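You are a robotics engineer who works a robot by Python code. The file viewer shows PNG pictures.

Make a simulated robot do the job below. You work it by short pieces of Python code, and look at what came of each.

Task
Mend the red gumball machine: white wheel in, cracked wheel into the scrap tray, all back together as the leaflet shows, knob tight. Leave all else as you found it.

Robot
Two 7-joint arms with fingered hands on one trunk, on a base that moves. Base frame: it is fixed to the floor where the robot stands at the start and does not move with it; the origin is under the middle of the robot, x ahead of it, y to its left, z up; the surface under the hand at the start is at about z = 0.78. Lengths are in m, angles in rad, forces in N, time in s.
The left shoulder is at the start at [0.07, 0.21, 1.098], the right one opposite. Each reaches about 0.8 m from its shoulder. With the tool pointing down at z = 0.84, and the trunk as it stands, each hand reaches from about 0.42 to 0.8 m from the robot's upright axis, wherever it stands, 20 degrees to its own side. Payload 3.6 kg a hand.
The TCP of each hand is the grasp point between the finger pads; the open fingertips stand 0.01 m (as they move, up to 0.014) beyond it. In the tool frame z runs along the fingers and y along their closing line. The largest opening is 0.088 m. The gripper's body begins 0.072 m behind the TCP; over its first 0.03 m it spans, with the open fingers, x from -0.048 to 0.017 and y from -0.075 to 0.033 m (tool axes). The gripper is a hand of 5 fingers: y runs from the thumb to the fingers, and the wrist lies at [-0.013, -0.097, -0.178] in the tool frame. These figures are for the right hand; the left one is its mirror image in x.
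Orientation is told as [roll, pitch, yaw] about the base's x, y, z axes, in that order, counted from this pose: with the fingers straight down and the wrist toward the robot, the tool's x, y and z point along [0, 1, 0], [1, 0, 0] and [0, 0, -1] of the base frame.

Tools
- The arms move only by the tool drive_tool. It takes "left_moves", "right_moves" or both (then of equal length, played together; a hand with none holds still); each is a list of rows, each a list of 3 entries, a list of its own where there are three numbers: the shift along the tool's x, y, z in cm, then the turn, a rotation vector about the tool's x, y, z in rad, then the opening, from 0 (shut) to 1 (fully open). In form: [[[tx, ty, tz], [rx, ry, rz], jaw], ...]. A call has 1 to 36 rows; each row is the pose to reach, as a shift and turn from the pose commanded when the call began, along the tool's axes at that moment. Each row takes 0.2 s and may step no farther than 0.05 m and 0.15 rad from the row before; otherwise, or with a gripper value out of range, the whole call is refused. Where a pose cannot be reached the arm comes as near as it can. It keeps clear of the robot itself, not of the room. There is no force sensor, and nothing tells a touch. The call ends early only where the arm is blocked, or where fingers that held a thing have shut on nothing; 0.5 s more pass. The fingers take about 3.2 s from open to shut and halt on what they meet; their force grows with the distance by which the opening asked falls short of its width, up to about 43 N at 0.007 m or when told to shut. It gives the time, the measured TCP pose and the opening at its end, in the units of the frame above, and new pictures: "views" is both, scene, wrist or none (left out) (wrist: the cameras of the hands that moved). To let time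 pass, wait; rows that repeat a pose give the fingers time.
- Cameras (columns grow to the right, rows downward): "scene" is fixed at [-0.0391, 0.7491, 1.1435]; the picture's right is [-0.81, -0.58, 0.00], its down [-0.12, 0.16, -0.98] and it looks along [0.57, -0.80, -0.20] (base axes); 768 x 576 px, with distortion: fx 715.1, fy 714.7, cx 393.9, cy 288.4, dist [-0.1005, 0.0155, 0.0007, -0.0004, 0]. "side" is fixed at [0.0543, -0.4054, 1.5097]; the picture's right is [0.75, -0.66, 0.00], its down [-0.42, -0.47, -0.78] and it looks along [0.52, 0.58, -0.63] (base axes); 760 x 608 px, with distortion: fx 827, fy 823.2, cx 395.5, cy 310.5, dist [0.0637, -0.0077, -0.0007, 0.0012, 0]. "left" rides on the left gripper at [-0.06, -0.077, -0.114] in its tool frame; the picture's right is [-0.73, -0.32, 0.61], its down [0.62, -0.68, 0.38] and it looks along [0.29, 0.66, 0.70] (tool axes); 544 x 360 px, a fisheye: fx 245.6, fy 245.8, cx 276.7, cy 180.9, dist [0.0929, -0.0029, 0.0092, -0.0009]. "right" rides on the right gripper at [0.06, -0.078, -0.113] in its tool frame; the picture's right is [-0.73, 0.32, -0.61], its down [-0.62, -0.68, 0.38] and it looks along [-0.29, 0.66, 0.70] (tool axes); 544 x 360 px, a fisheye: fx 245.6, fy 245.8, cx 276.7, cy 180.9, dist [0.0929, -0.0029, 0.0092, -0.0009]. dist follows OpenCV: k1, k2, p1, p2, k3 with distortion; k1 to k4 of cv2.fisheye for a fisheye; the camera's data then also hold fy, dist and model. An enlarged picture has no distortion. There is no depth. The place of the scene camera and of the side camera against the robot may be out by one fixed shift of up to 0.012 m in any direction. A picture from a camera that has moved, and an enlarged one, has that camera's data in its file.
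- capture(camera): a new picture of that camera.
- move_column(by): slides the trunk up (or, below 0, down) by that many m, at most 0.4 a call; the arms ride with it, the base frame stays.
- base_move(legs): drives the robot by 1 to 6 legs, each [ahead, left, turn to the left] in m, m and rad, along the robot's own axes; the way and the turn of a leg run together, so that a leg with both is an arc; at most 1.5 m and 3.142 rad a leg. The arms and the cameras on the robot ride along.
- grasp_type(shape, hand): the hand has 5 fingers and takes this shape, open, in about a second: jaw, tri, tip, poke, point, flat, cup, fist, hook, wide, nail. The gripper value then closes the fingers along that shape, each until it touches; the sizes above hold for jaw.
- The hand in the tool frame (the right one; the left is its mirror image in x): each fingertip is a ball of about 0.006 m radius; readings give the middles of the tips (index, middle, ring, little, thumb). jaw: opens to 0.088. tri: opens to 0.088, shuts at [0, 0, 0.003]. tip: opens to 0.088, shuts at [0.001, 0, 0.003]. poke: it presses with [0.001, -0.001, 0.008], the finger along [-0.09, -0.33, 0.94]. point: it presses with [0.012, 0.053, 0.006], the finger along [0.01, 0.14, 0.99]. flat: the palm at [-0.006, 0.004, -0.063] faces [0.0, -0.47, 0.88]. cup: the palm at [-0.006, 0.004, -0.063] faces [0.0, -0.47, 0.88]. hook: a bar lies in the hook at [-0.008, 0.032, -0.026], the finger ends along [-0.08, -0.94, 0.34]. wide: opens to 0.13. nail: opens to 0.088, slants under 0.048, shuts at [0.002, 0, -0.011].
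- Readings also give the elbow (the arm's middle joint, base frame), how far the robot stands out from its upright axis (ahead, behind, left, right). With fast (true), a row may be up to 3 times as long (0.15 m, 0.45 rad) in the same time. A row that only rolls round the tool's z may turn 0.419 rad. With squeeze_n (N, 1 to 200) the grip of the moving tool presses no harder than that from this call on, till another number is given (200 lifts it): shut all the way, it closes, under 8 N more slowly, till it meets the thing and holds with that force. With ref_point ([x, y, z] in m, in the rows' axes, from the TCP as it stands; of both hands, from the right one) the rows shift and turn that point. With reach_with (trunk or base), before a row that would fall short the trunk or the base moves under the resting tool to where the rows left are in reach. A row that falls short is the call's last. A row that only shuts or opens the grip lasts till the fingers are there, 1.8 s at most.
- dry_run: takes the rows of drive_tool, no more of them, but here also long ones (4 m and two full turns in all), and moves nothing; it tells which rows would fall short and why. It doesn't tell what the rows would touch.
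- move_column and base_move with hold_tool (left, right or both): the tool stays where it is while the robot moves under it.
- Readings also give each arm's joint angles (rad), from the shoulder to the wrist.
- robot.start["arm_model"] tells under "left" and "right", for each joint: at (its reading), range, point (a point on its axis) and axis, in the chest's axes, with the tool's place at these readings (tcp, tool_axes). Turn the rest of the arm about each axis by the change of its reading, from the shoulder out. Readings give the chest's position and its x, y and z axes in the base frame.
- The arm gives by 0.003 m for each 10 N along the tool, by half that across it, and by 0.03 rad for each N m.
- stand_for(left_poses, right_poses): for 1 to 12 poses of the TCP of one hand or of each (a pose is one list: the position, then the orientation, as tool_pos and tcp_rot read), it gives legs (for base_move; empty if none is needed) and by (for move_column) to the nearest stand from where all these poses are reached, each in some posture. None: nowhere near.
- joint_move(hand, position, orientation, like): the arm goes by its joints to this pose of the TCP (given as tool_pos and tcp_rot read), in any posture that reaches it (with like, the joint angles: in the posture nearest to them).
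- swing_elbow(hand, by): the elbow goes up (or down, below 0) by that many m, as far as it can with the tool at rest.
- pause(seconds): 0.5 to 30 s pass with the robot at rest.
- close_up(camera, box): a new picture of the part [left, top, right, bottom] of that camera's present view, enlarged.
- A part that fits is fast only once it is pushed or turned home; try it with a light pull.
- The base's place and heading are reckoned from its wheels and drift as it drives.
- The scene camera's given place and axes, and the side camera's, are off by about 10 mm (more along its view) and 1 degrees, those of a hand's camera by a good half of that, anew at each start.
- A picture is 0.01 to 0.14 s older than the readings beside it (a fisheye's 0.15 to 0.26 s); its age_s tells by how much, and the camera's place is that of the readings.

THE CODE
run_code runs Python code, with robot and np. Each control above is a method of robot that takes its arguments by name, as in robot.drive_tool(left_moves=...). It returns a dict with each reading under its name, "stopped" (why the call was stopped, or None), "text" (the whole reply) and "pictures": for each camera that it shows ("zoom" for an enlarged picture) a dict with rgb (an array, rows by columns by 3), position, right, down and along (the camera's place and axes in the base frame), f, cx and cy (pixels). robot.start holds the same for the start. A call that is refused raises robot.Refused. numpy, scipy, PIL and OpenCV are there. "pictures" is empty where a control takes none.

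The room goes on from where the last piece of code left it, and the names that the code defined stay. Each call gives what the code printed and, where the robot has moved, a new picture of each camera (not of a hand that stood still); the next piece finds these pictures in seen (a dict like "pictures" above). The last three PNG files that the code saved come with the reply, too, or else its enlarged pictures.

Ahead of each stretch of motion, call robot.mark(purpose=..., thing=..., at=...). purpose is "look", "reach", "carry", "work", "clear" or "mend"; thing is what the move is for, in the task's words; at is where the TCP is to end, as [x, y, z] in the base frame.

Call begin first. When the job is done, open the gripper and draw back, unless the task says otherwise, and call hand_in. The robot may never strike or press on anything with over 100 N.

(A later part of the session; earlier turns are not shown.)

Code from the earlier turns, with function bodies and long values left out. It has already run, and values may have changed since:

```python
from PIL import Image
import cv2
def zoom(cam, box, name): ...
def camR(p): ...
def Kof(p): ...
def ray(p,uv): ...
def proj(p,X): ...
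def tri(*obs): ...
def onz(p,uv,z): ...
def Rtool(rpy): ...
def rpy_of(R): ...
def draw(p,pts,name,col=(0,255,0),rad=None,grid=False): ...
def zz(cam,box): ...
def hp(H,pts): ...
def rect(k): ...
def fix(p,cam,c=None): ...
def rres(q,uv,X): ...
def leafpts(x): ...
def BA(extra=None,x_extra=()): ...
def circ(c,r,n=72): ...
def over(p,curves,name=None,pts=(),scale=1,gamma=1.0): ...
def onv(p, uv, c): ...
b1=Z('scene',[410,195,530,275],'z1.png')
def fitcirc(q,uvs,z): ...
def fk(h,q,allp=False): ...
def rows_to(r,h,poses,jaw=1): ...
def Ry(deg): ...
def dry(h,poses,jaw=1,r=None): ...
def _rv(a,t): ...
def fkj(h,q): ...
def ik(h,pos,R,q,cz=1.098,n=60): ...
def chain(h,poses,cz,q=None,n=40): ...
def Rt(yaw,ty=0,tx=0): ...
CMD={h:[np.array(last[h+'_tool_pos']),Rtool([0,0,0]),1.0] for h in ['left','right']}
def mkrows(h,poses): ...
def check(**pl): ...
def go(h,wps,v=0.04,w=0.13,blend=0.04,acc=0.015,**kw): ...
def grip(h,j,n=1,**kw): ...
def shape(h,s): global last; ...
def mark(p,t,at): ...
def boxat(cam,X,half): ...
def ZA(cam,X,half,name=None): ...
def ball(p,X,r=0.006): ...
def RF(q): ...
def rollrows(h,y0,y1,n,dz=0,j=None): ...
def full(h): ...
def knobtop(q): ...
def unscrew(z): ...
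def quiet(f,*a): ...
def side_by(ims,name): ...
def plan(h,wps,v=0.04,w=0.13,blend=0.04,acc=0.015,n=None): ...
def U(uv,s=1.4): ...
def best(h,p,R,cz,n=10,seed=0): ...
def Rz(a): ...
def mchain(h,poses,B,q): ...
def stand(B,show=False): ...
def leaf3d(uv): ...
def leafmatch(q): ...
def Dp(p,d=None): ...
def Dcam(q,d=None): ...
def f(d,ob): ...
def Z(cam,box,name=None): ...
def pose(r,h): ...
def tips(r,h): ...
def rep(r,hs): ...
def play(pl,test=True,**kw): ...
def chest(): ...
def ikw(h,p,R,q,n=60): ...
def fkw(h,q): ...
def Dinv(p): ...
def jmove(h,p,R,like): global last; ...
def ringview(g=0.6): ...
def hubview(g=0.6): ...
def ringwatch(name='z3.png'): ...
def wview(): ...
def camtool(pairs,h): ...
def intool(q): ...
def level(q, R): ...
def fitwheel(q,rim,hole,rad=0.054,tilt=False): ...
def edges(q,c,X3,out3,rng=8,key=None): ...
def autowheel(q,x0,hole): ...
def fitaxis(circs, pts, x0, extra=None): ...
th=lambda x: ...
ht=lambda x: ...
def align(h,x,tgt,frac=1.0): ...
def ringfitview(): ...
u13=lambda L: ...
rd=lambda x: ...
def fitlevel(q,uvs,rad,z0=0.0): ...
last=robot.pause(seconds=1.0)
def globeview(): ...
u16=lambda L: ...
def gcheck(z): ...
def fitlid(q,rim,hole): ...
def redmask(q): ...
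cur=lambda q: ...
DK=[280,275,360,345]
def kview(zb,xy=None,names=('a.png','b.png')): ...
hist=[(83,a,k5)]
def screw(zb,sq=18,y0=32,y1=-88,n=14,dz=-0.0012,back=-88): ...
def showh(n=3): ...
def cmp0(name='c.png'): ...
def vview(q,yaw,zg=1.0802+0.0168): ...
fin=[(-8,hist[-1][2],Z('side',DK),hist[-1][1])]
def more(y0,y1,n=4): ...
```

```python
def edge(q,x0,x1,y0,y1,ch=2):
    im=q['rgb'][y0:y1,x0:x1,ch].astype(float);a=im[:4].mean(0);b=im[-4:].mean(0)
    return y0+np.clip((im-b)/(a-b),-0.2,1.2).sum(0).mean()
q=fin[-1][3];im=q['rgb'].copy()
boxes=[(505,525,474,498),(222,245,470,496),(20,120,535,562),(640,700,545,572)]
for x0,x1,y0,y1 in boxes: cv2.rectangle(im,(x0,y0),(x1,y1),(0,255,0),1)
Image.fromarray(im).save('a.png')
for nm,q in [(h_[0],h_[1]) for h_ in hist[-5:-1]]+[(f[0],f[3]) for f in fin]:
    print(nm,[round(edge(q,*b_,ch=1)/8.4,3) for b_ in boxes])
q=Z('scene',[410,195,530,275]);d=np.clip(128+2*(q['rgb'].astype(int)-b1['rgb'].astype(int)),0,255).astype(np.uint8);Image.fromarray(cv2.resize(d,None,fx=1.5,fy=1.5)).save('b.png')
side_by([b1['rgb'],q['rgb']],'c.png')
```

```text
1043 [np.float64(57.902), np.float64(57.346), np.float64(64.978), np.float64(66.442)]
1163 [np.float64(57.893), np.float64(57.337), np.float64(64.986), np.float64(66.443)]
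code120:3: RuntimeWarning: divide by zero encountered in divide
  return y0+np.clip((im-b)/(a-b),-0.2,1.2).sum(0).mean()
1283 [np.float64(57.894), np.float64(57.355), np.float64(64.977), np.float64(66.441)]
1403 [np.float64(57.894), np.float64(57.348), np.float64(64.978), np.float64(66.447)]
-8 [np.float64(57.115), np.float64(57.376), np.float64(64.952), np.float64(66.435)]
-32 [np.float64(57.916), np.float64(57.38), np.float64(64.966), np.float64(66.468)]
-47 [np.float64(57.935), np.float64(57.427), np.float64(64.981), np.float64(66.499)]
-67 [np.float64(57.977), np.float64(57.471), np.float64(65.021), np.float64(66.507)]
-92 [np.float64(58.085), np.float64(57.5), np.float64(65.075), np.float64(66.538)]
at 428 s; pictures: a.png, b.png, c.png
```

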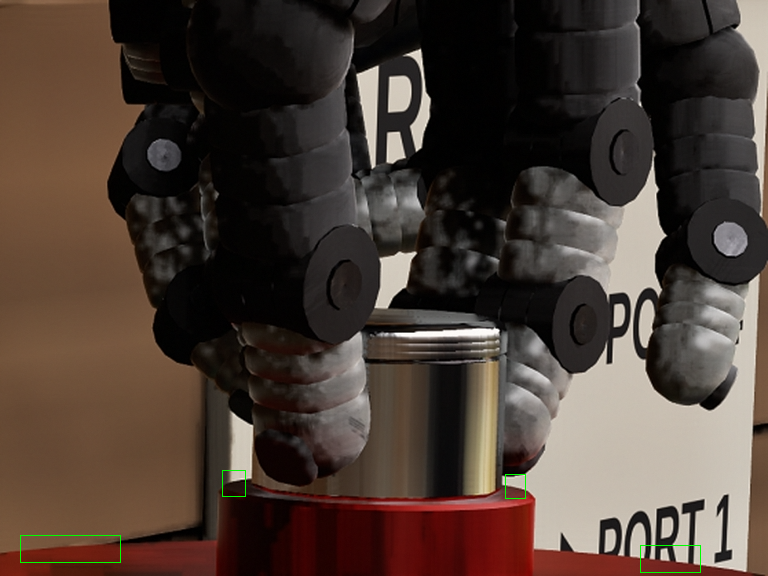

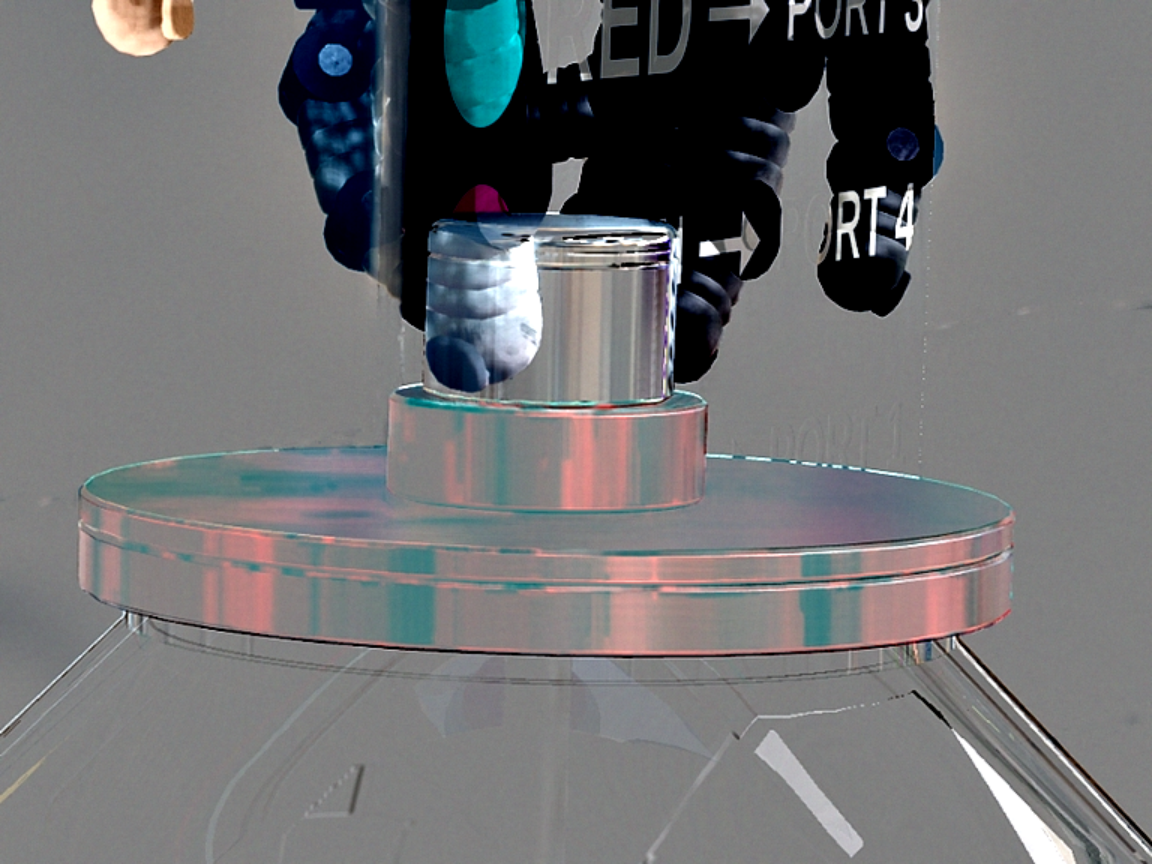

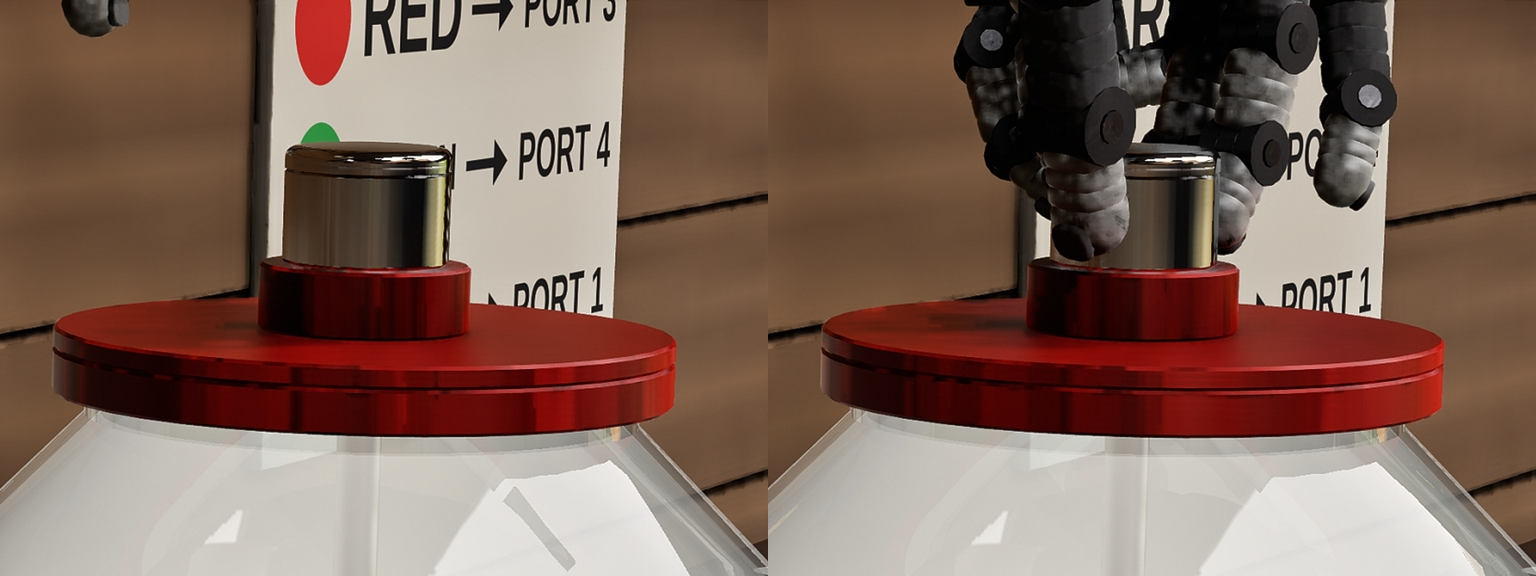

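```python
print(last["left joints allow a turn about the tool's z of"],last['left_joint angles'])
if check(left=rollrows('left',-92,-104,3,dz=-0.0001)): more(-92,-104,3)
print(last["left joints allow a turn about the tool's z of"],last['left_joint angles'])
print([round(edge(fin[-1][3],*b_,ch=1)/8.4,3) for b_ in boxes])
```

```text
[0.175, -2.443] [1.908, 0.175, -1.48, 1.363, 2.307, -1.292, -0.75]
t 429.5 None left [0.354  0.0376 1.0919] w 0.0147 err [-1.1  0.3 -0.3] [-0.005 -0.002  0.004] chest [-0.0856, -0.0178, 1.0997]
[0.003, -0.004, -1.806] [[-0.0069, 0.0146, 0.0043], [0.0081, 0.0148, 0.0032], [0.021, -0.0036, -0.0557], [0.0303, -0.0044, -0.0591], [-0.0017, -0.0165, 0.0018]]
[0.0, -2.269] [1.932, 0.108, -1.534, 1.236, 2.438, -1.401, -1.016]
[np.float64(57.005), np.float64(57.521), np.float64(65.081), np.float64(66.561)]
at 429 s; pictures: scene, left, side, a.png, b.png, c.png
```

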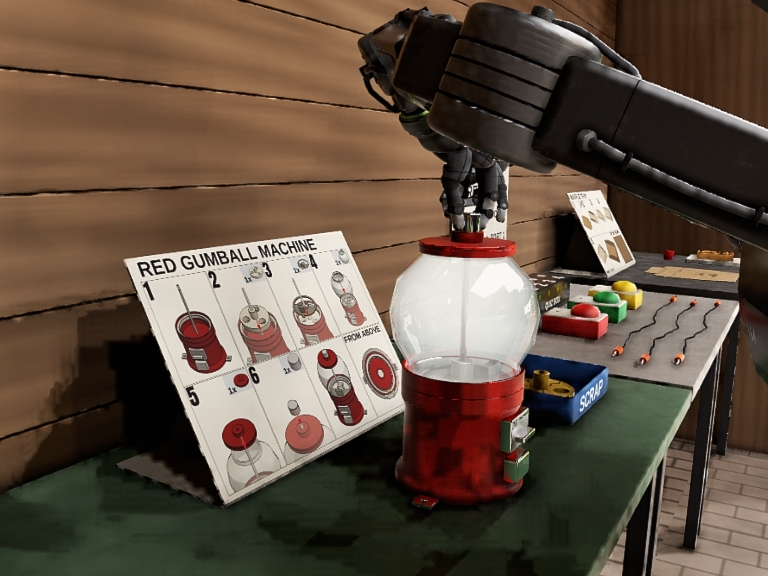

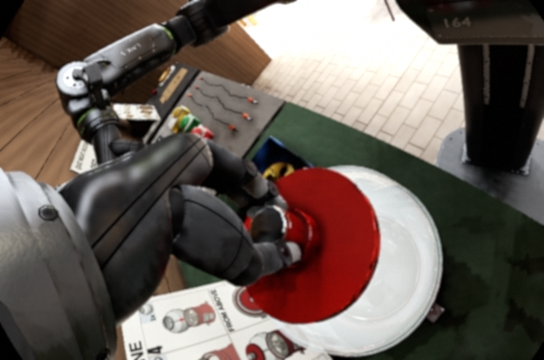

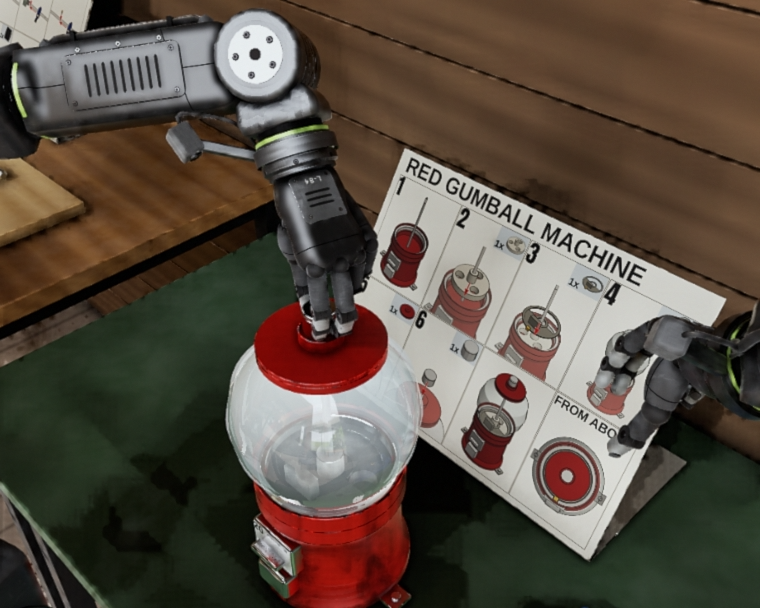

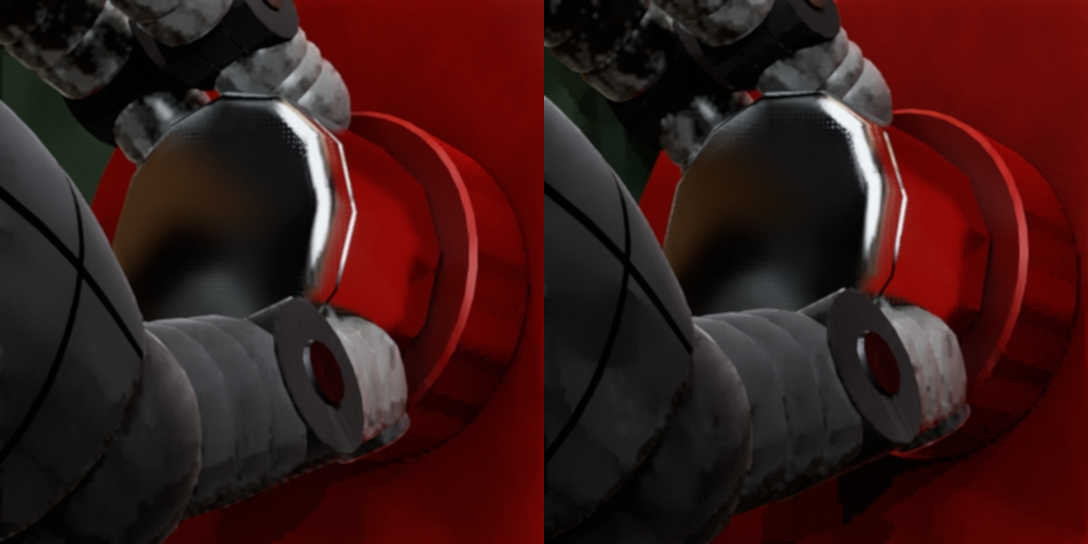

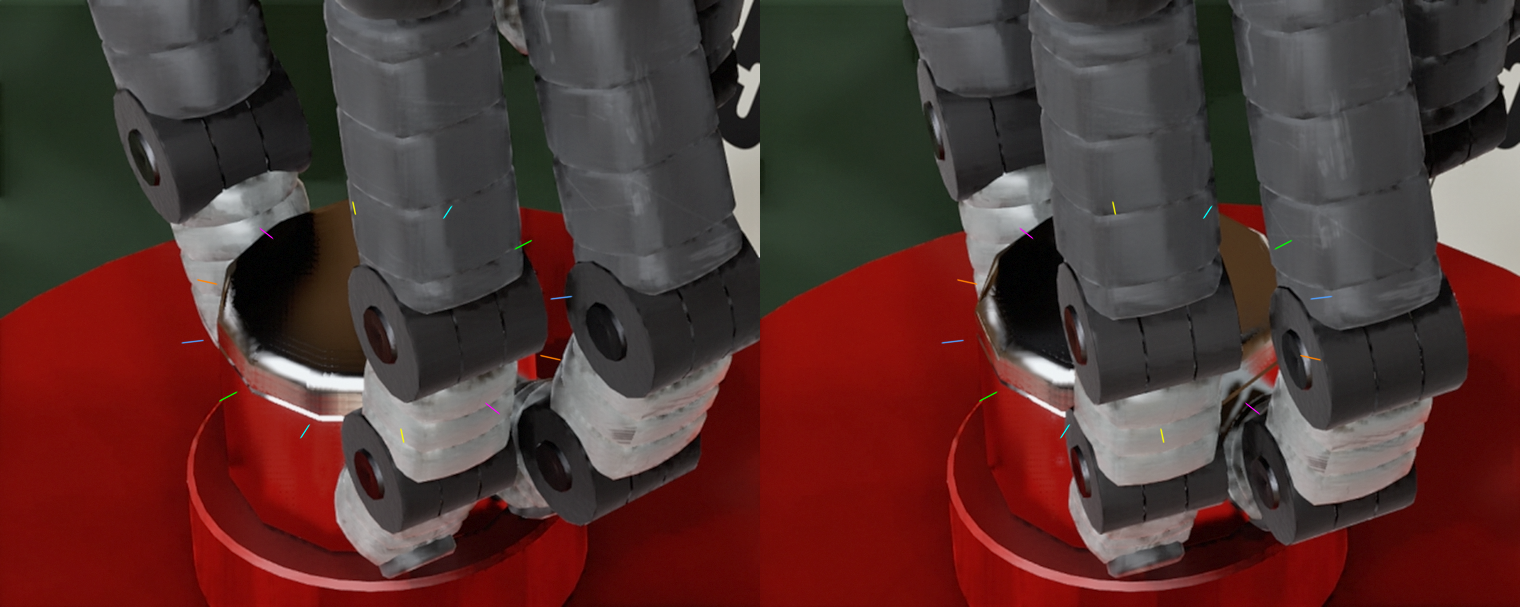

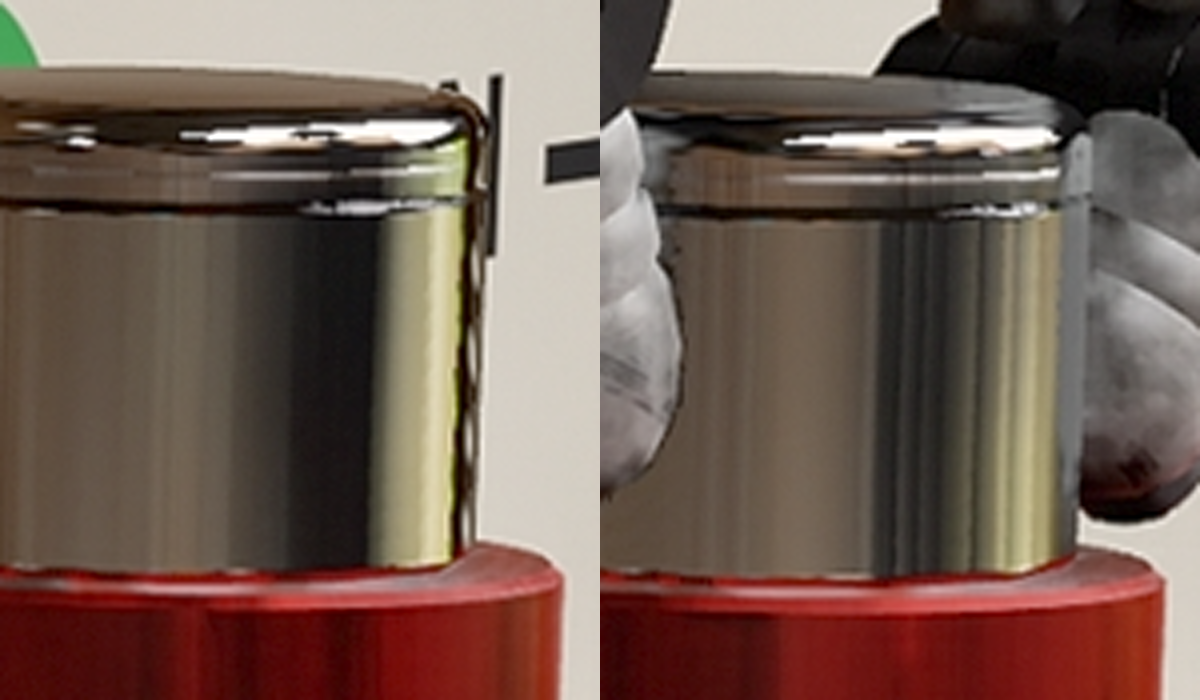

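```python
screw(1.0806,sq=25,y0=1,y1=-19,n=4,dz=-0.0002,back=-104)
fin.append((-19,hist[-1][2],Z('side',DK),hist[-1][1]))
side_by([hist[-1][3]['rgb'],hist[-1][2]['rgb']],'a.png');side_by([vview(fin[-2][2],0),vview(fin[-1][2],0)],'b.png');q=cmp0()
print(last['left_tcp_rot'],last['left_fingertips'])
print([round(edge(fin[-1][3],*b_,ch=1)/8.4,3) for b_ in boxes])
```

```text
t 431.1 None left [0.3547 0.0372 1.0915] w 0.0419 err [-0.4 -0.1 -0.7] [-0.001 -0.002 -0.004] chest [-0.0847, -0.0182, 1.0991]
t 433.4 None left [0.356  0.0381 1.0927] w 0.0419 err [ 0.9  0.8 -0.1] [ 0.    -0.001  0.001] chest [-0.0845, -0.0181, 1.0968]
t 435.2 None left [0.3559 0.0378 1.0924] w 0.0197 err [ 0.8  0.5 -0.4] [ 0.    -0.002 -0.005] chest [-0.0844, -0.0181, 1.0968]
t 436.5 None left [0.3563 0.038  1.0922] w 0.0188 err [ 1.2  0.7 -0.4] [ 0.004 -0.003  0.005] chest [-0.0853, -0.018, 1.098]
[0.005, -0.001, -0.322] [[-0.0072, 0.0147, 0.003], [0.0081, 0.0139, 0.0028], [0.0208, -0.0037, -0.055], [0.0304, -0.0044, -0.0594], [-0.005, -0.0168, 0.0019]]
[np.float64(57.585), np.float64(57.456), np.float64(65.062), np.float64(66.553)]
at 436 s; pictures: scene, left, side, a.png, b.png, c.png
```

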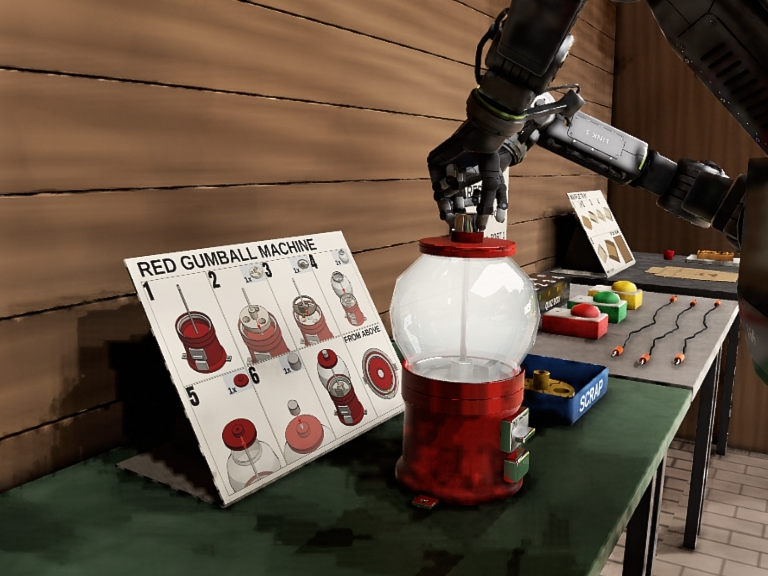

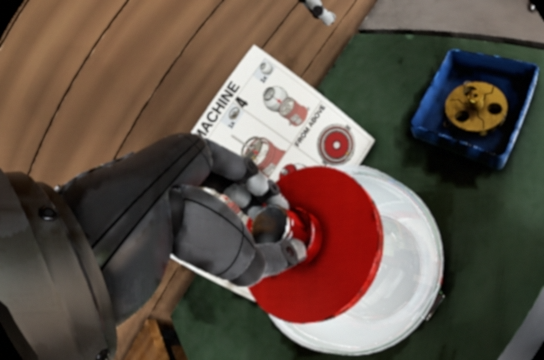

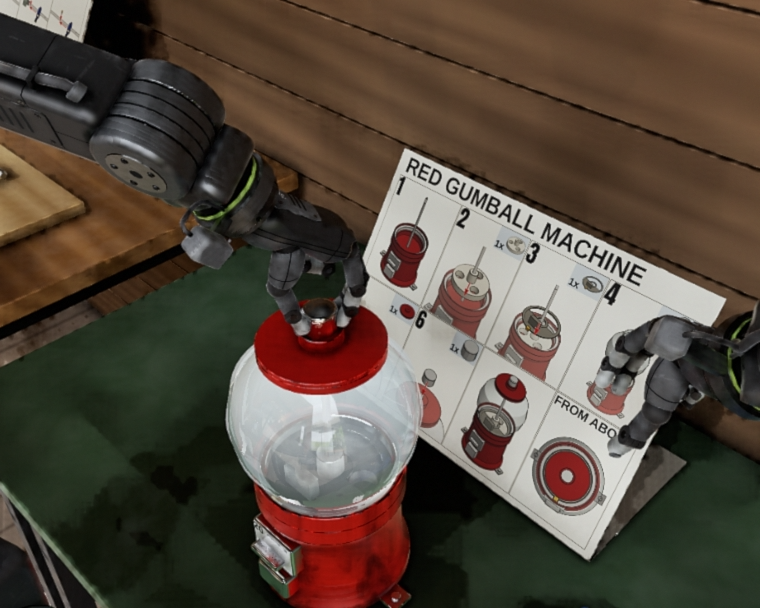

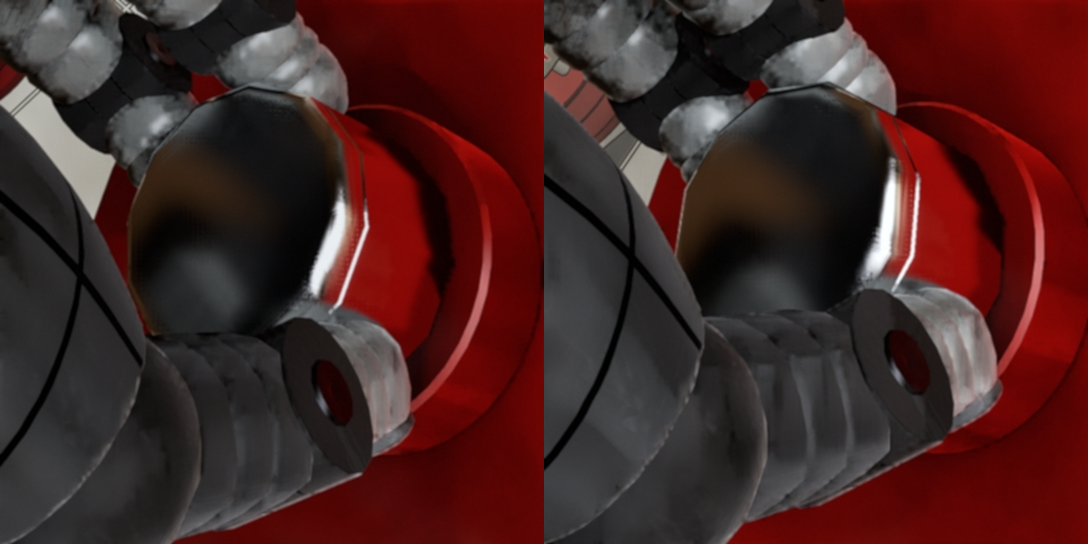

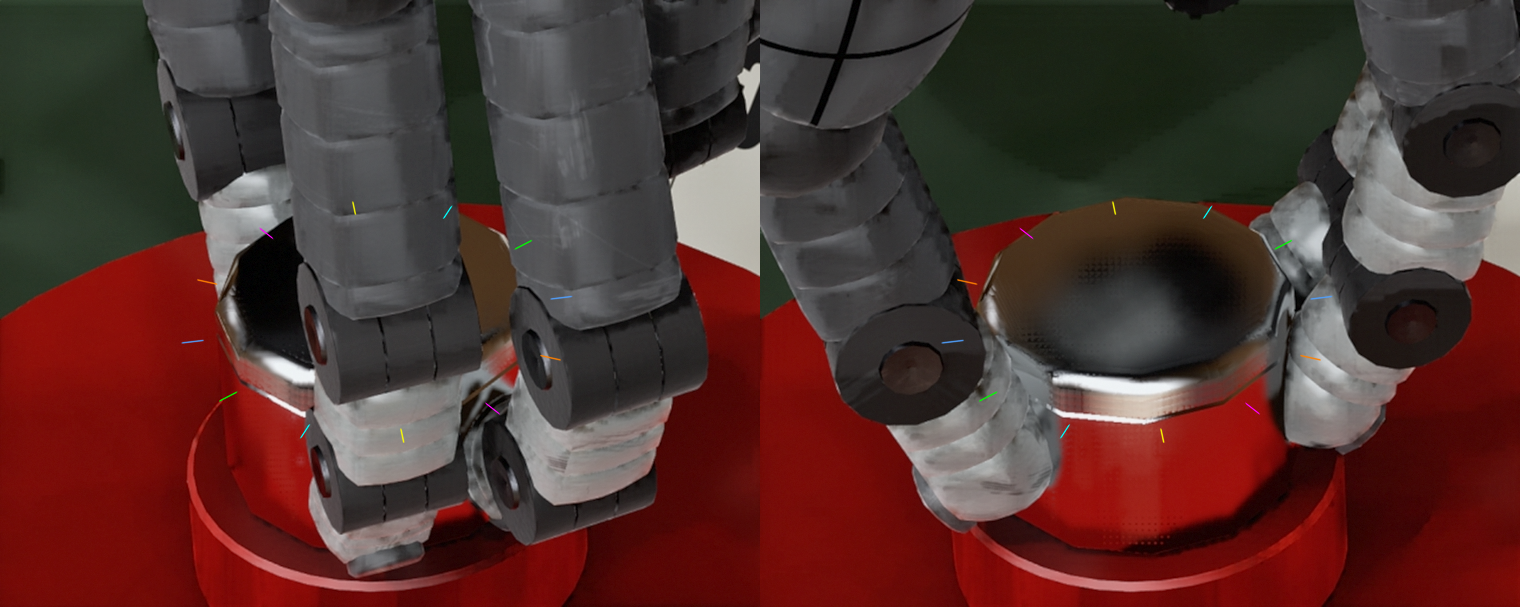

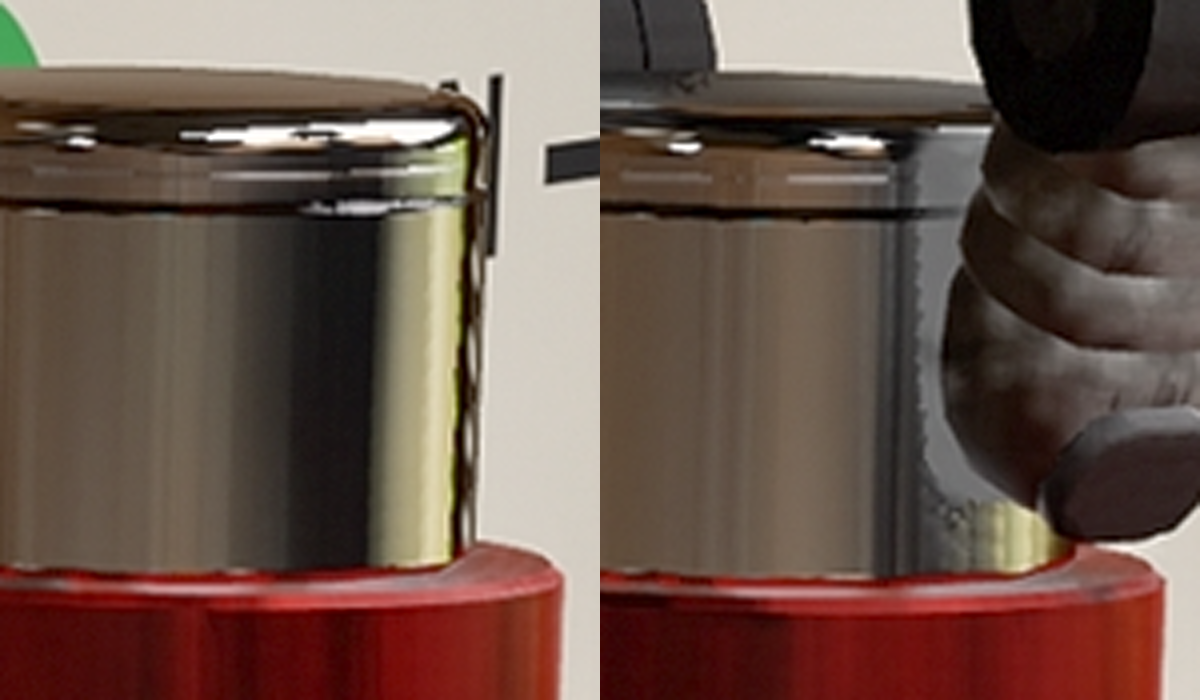

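```python
more(-19,-31,3)
print([round(edge(fin[-1][3],*b_,ch=1)/8.4,3) for b_ in boxes])
```

```text
t 437.6 None left [0.3562 0.038  1.092 ] w 0.0188 err [ 1.1  0.7 -0.5] [ 0.001 -0.003  0.008] chest [-0.0852, -0.0182, 1.0981]
[0.002, -0.002, -0.528] [[-0.0057, 0.0155, 0.0024], [0.0081, 0.0139, 0.0028], [0.0208, -0.0037, -0.055], [0.0304, -0.0044, -0.0594], [-0.0064, -0.0167, 0.0017]]
[np.float64(57.275), np.float64(57.499), np.float64(65.068), np.float64(66.552)]
at 438 s; pictures: scene, left, side, a.png, b.png, c.png
```

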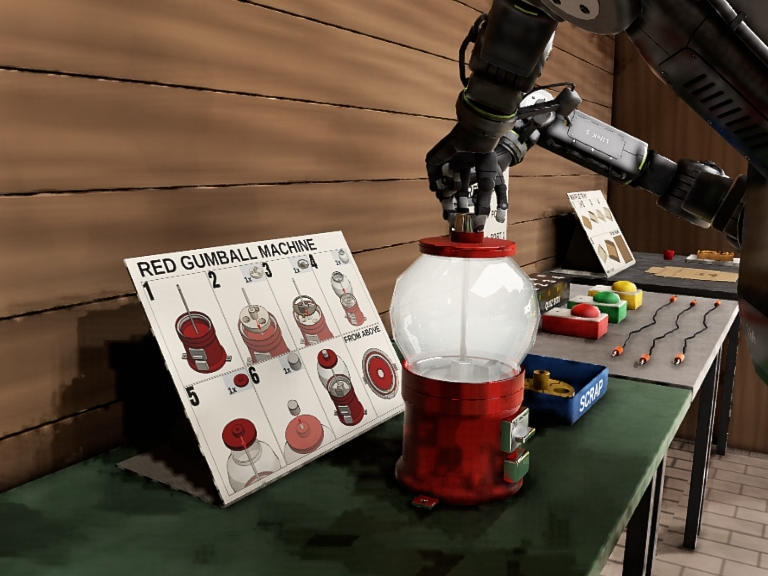

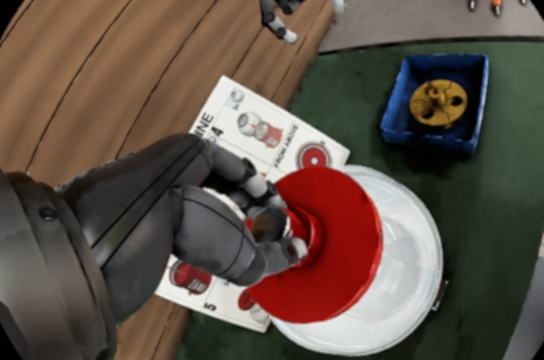

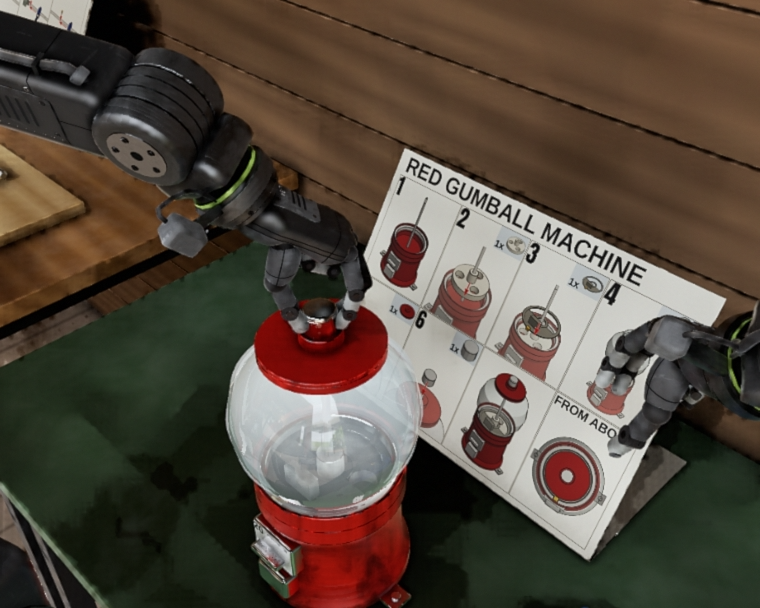

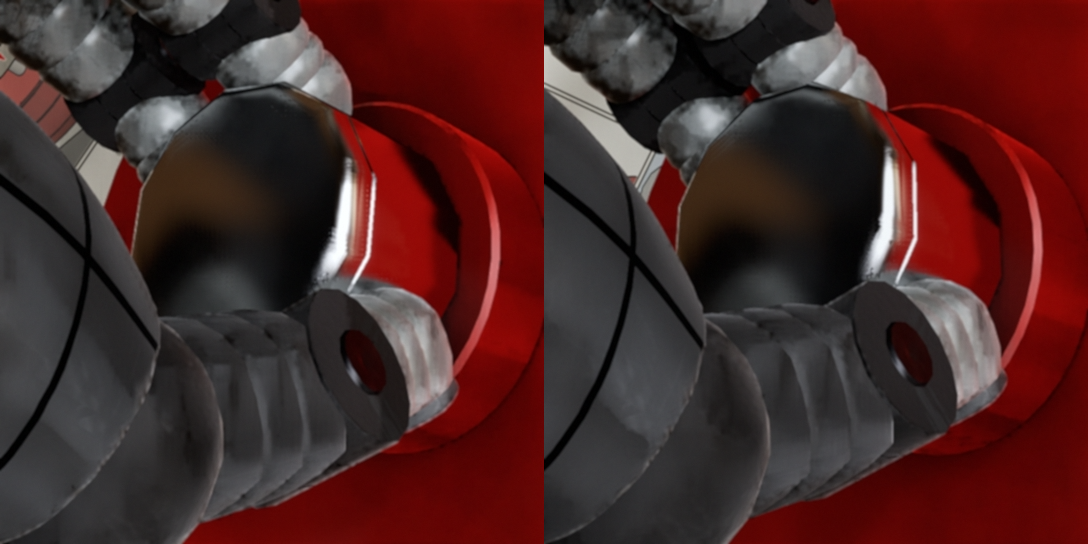

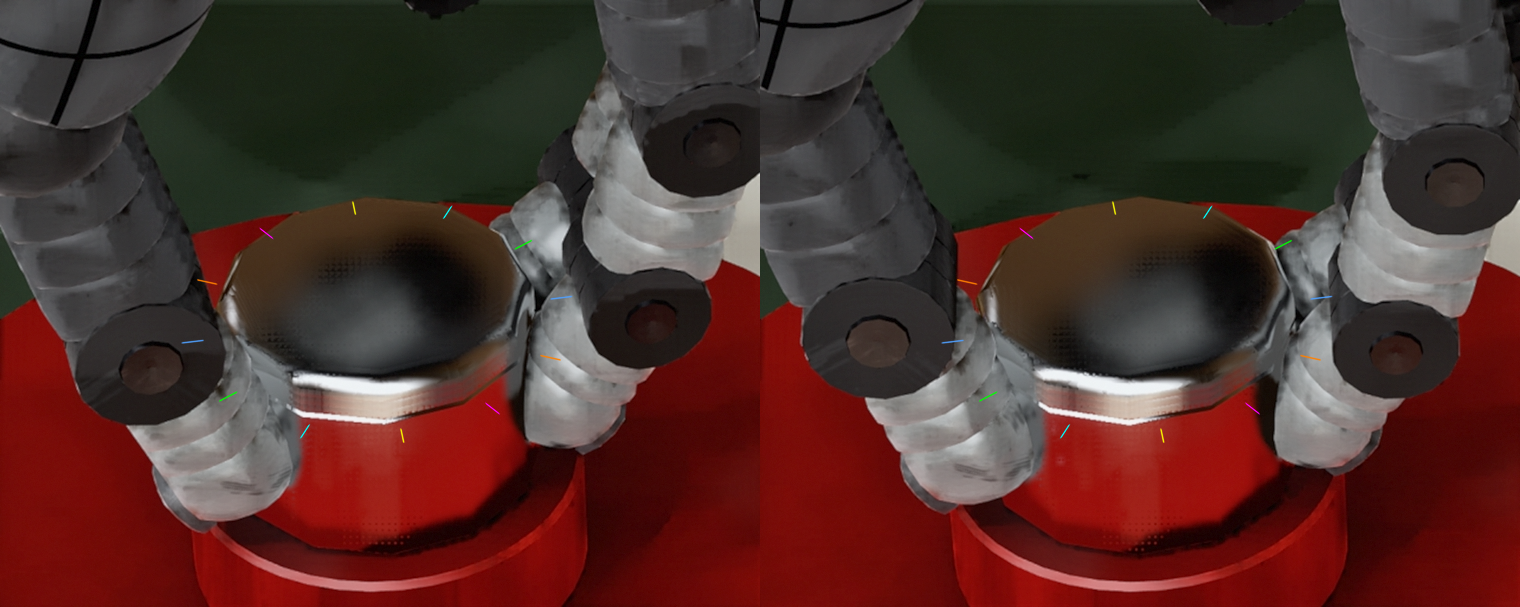

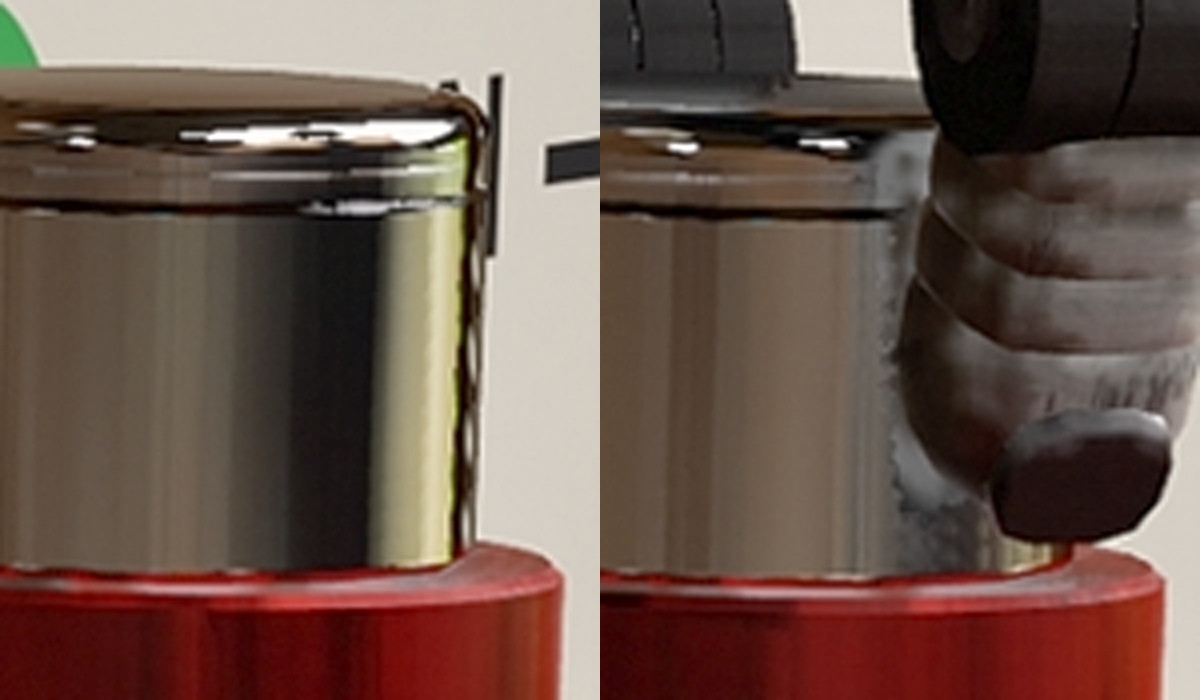

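```python
more(-31,-51,5)
print([round(edge(fin[-1][3],*b_,ch=1)/8.4,3) for b_ in boxes])
```

```text
t 439.0 None left [0.3559 0.0376 1.0922] w 0.0181 err [ 0.8  0.3 -0.2] [0.    0.    0.014] chest [-0.0855, -0.0183, 1.0976]
[0.0, 0.0, -0.871] [[-0.0087, 0.0161, 0.0034], [0.0092, 0.0158, 0.0033], [0.0208, -0.0037, -0.055], [0.0304, -0.0044, -0.0594], [-0.0061, -0.0153, 0.0022]]
[np.float64(58.067), np.float64(57.537), np.float64(65.066), np.float64(66.567)]
at 439 s; pictures: scene, left, side, a.png, b.png, c.png
```

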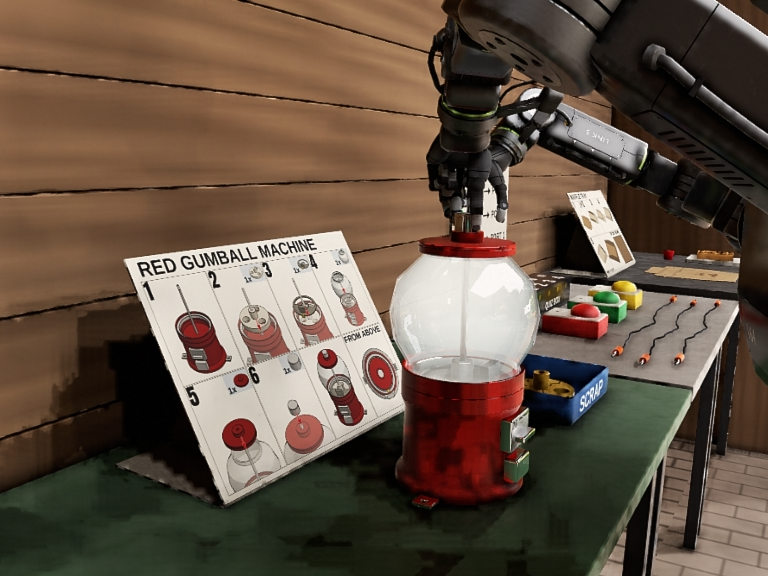

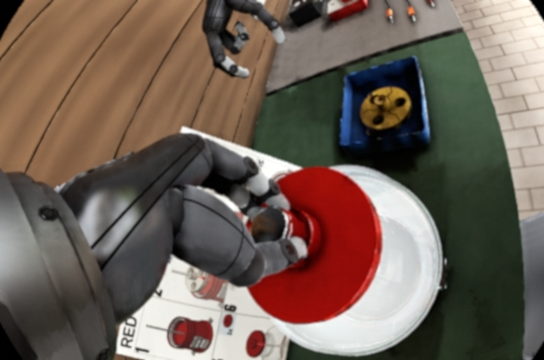

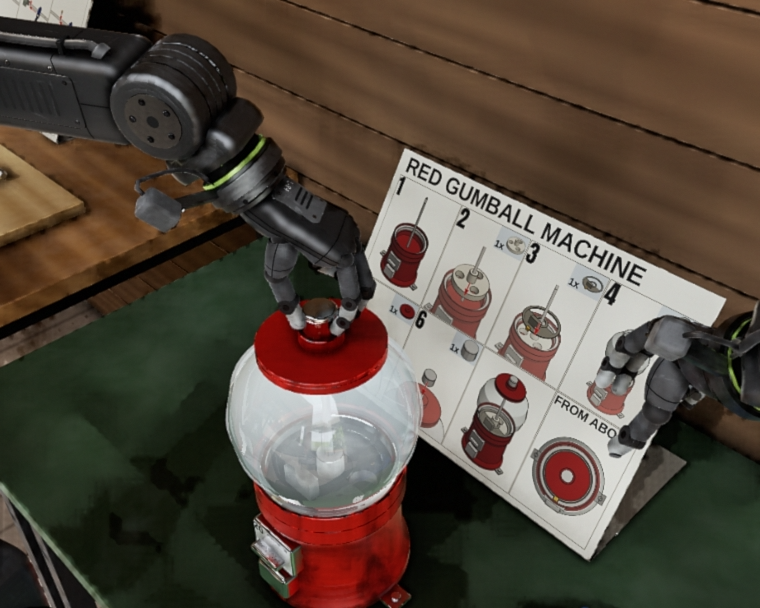

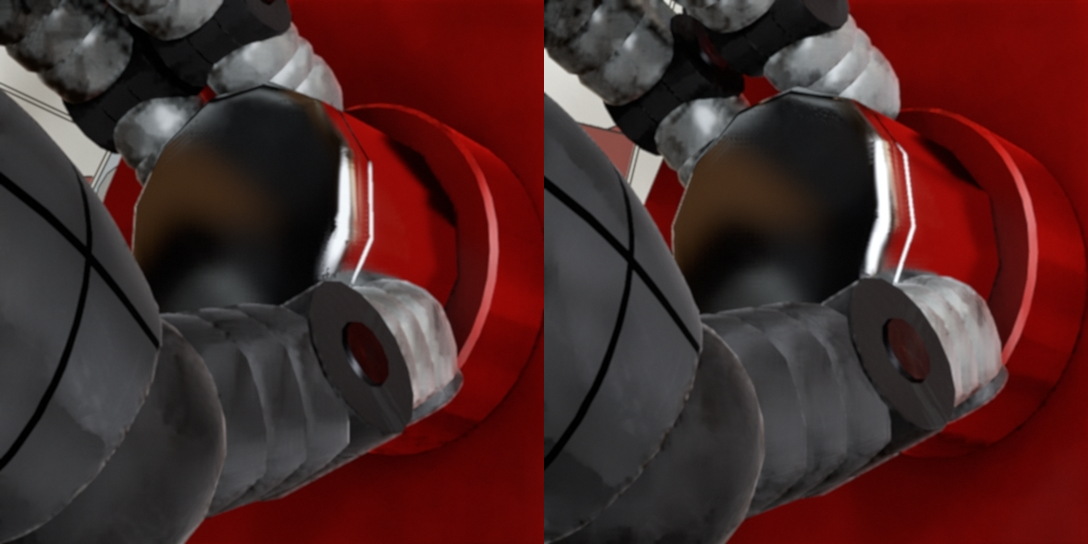

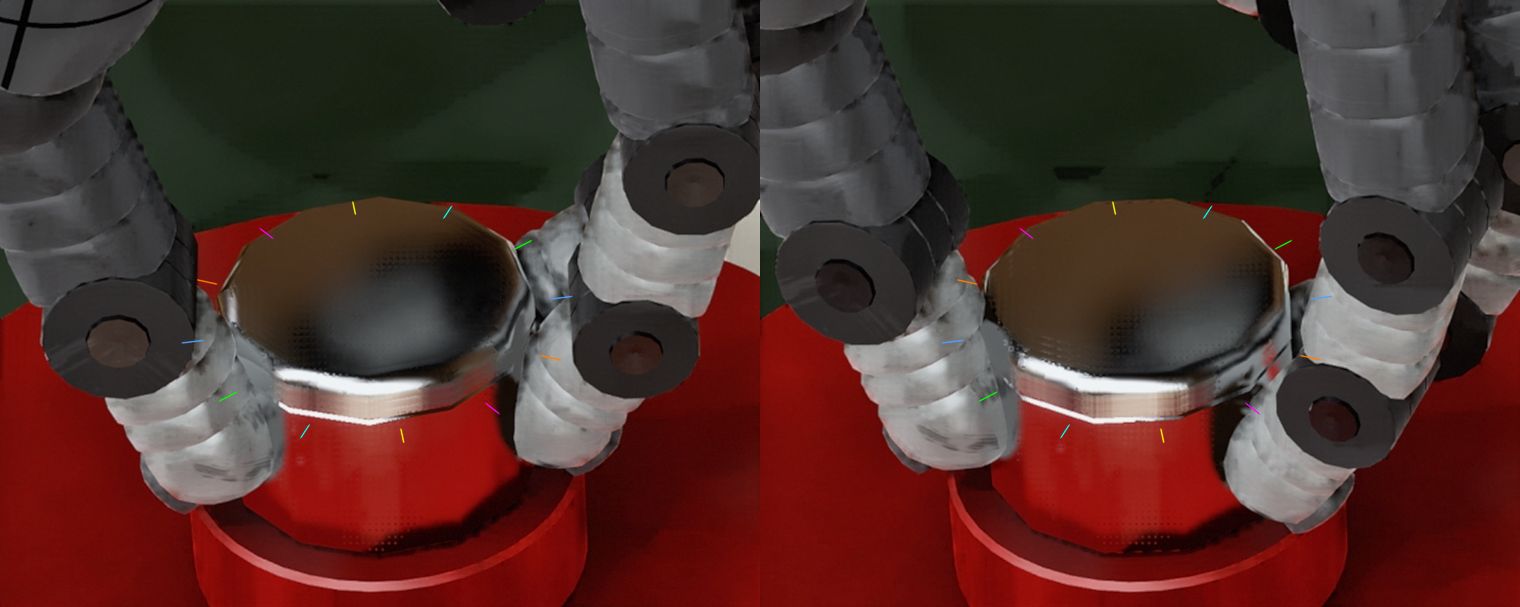

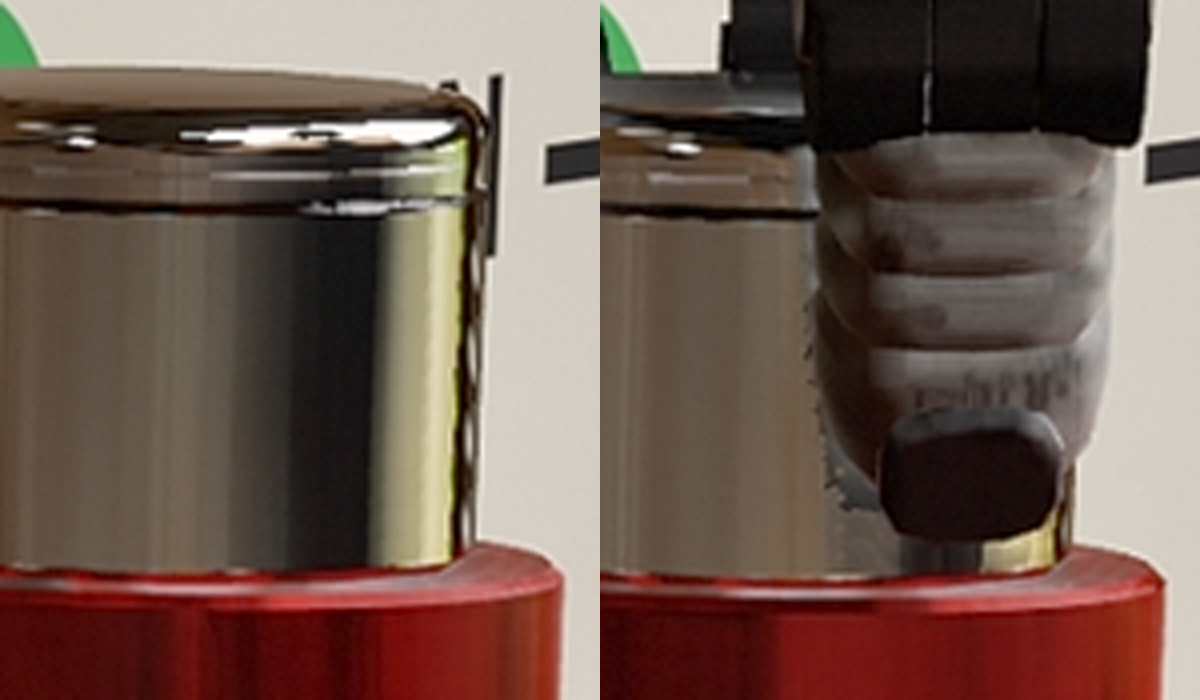

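```python
t=np.array([0.27,0.24,1.15])
mark('clear','knob',t)
grip('left',0.55,squeeze_n=200)
p0=CMD['left'][0]
r=go('left',[((p0[0],p0[1],1.15),None,0.7,0.02),(t,Ry(-25),1.0)],v=0.04,blend=0.025,acc=0.012)
q=Z('scene',[410,195,530,275]); q2=Z('side',[245,285,400,405])
side_by([b1['rgb'],q['rgb']],'a.png');side_by([vview(fin[-1][2],0),vview(Z('side',DK),0)],'b.png');cmp0()
```

```text
t 440.8 None left [0.3562 0.0381 1.0919] w 0.0489 err [ 1.1  0.8 -0.5] [-0.     0.005  0.001] chest [-0.0852, -0.0178, 1.0976]
t 443.8 None left [0.2715 0.2401 1.1497] w 0.0878 err [ 1.5  0.1 -0.3] [-0.004 -0.003 -0.003] chest [-0.0844, -0.0172, 1.0977]
at 444 s; pictures: scene, left, side, a.png, b.png, c.png
```

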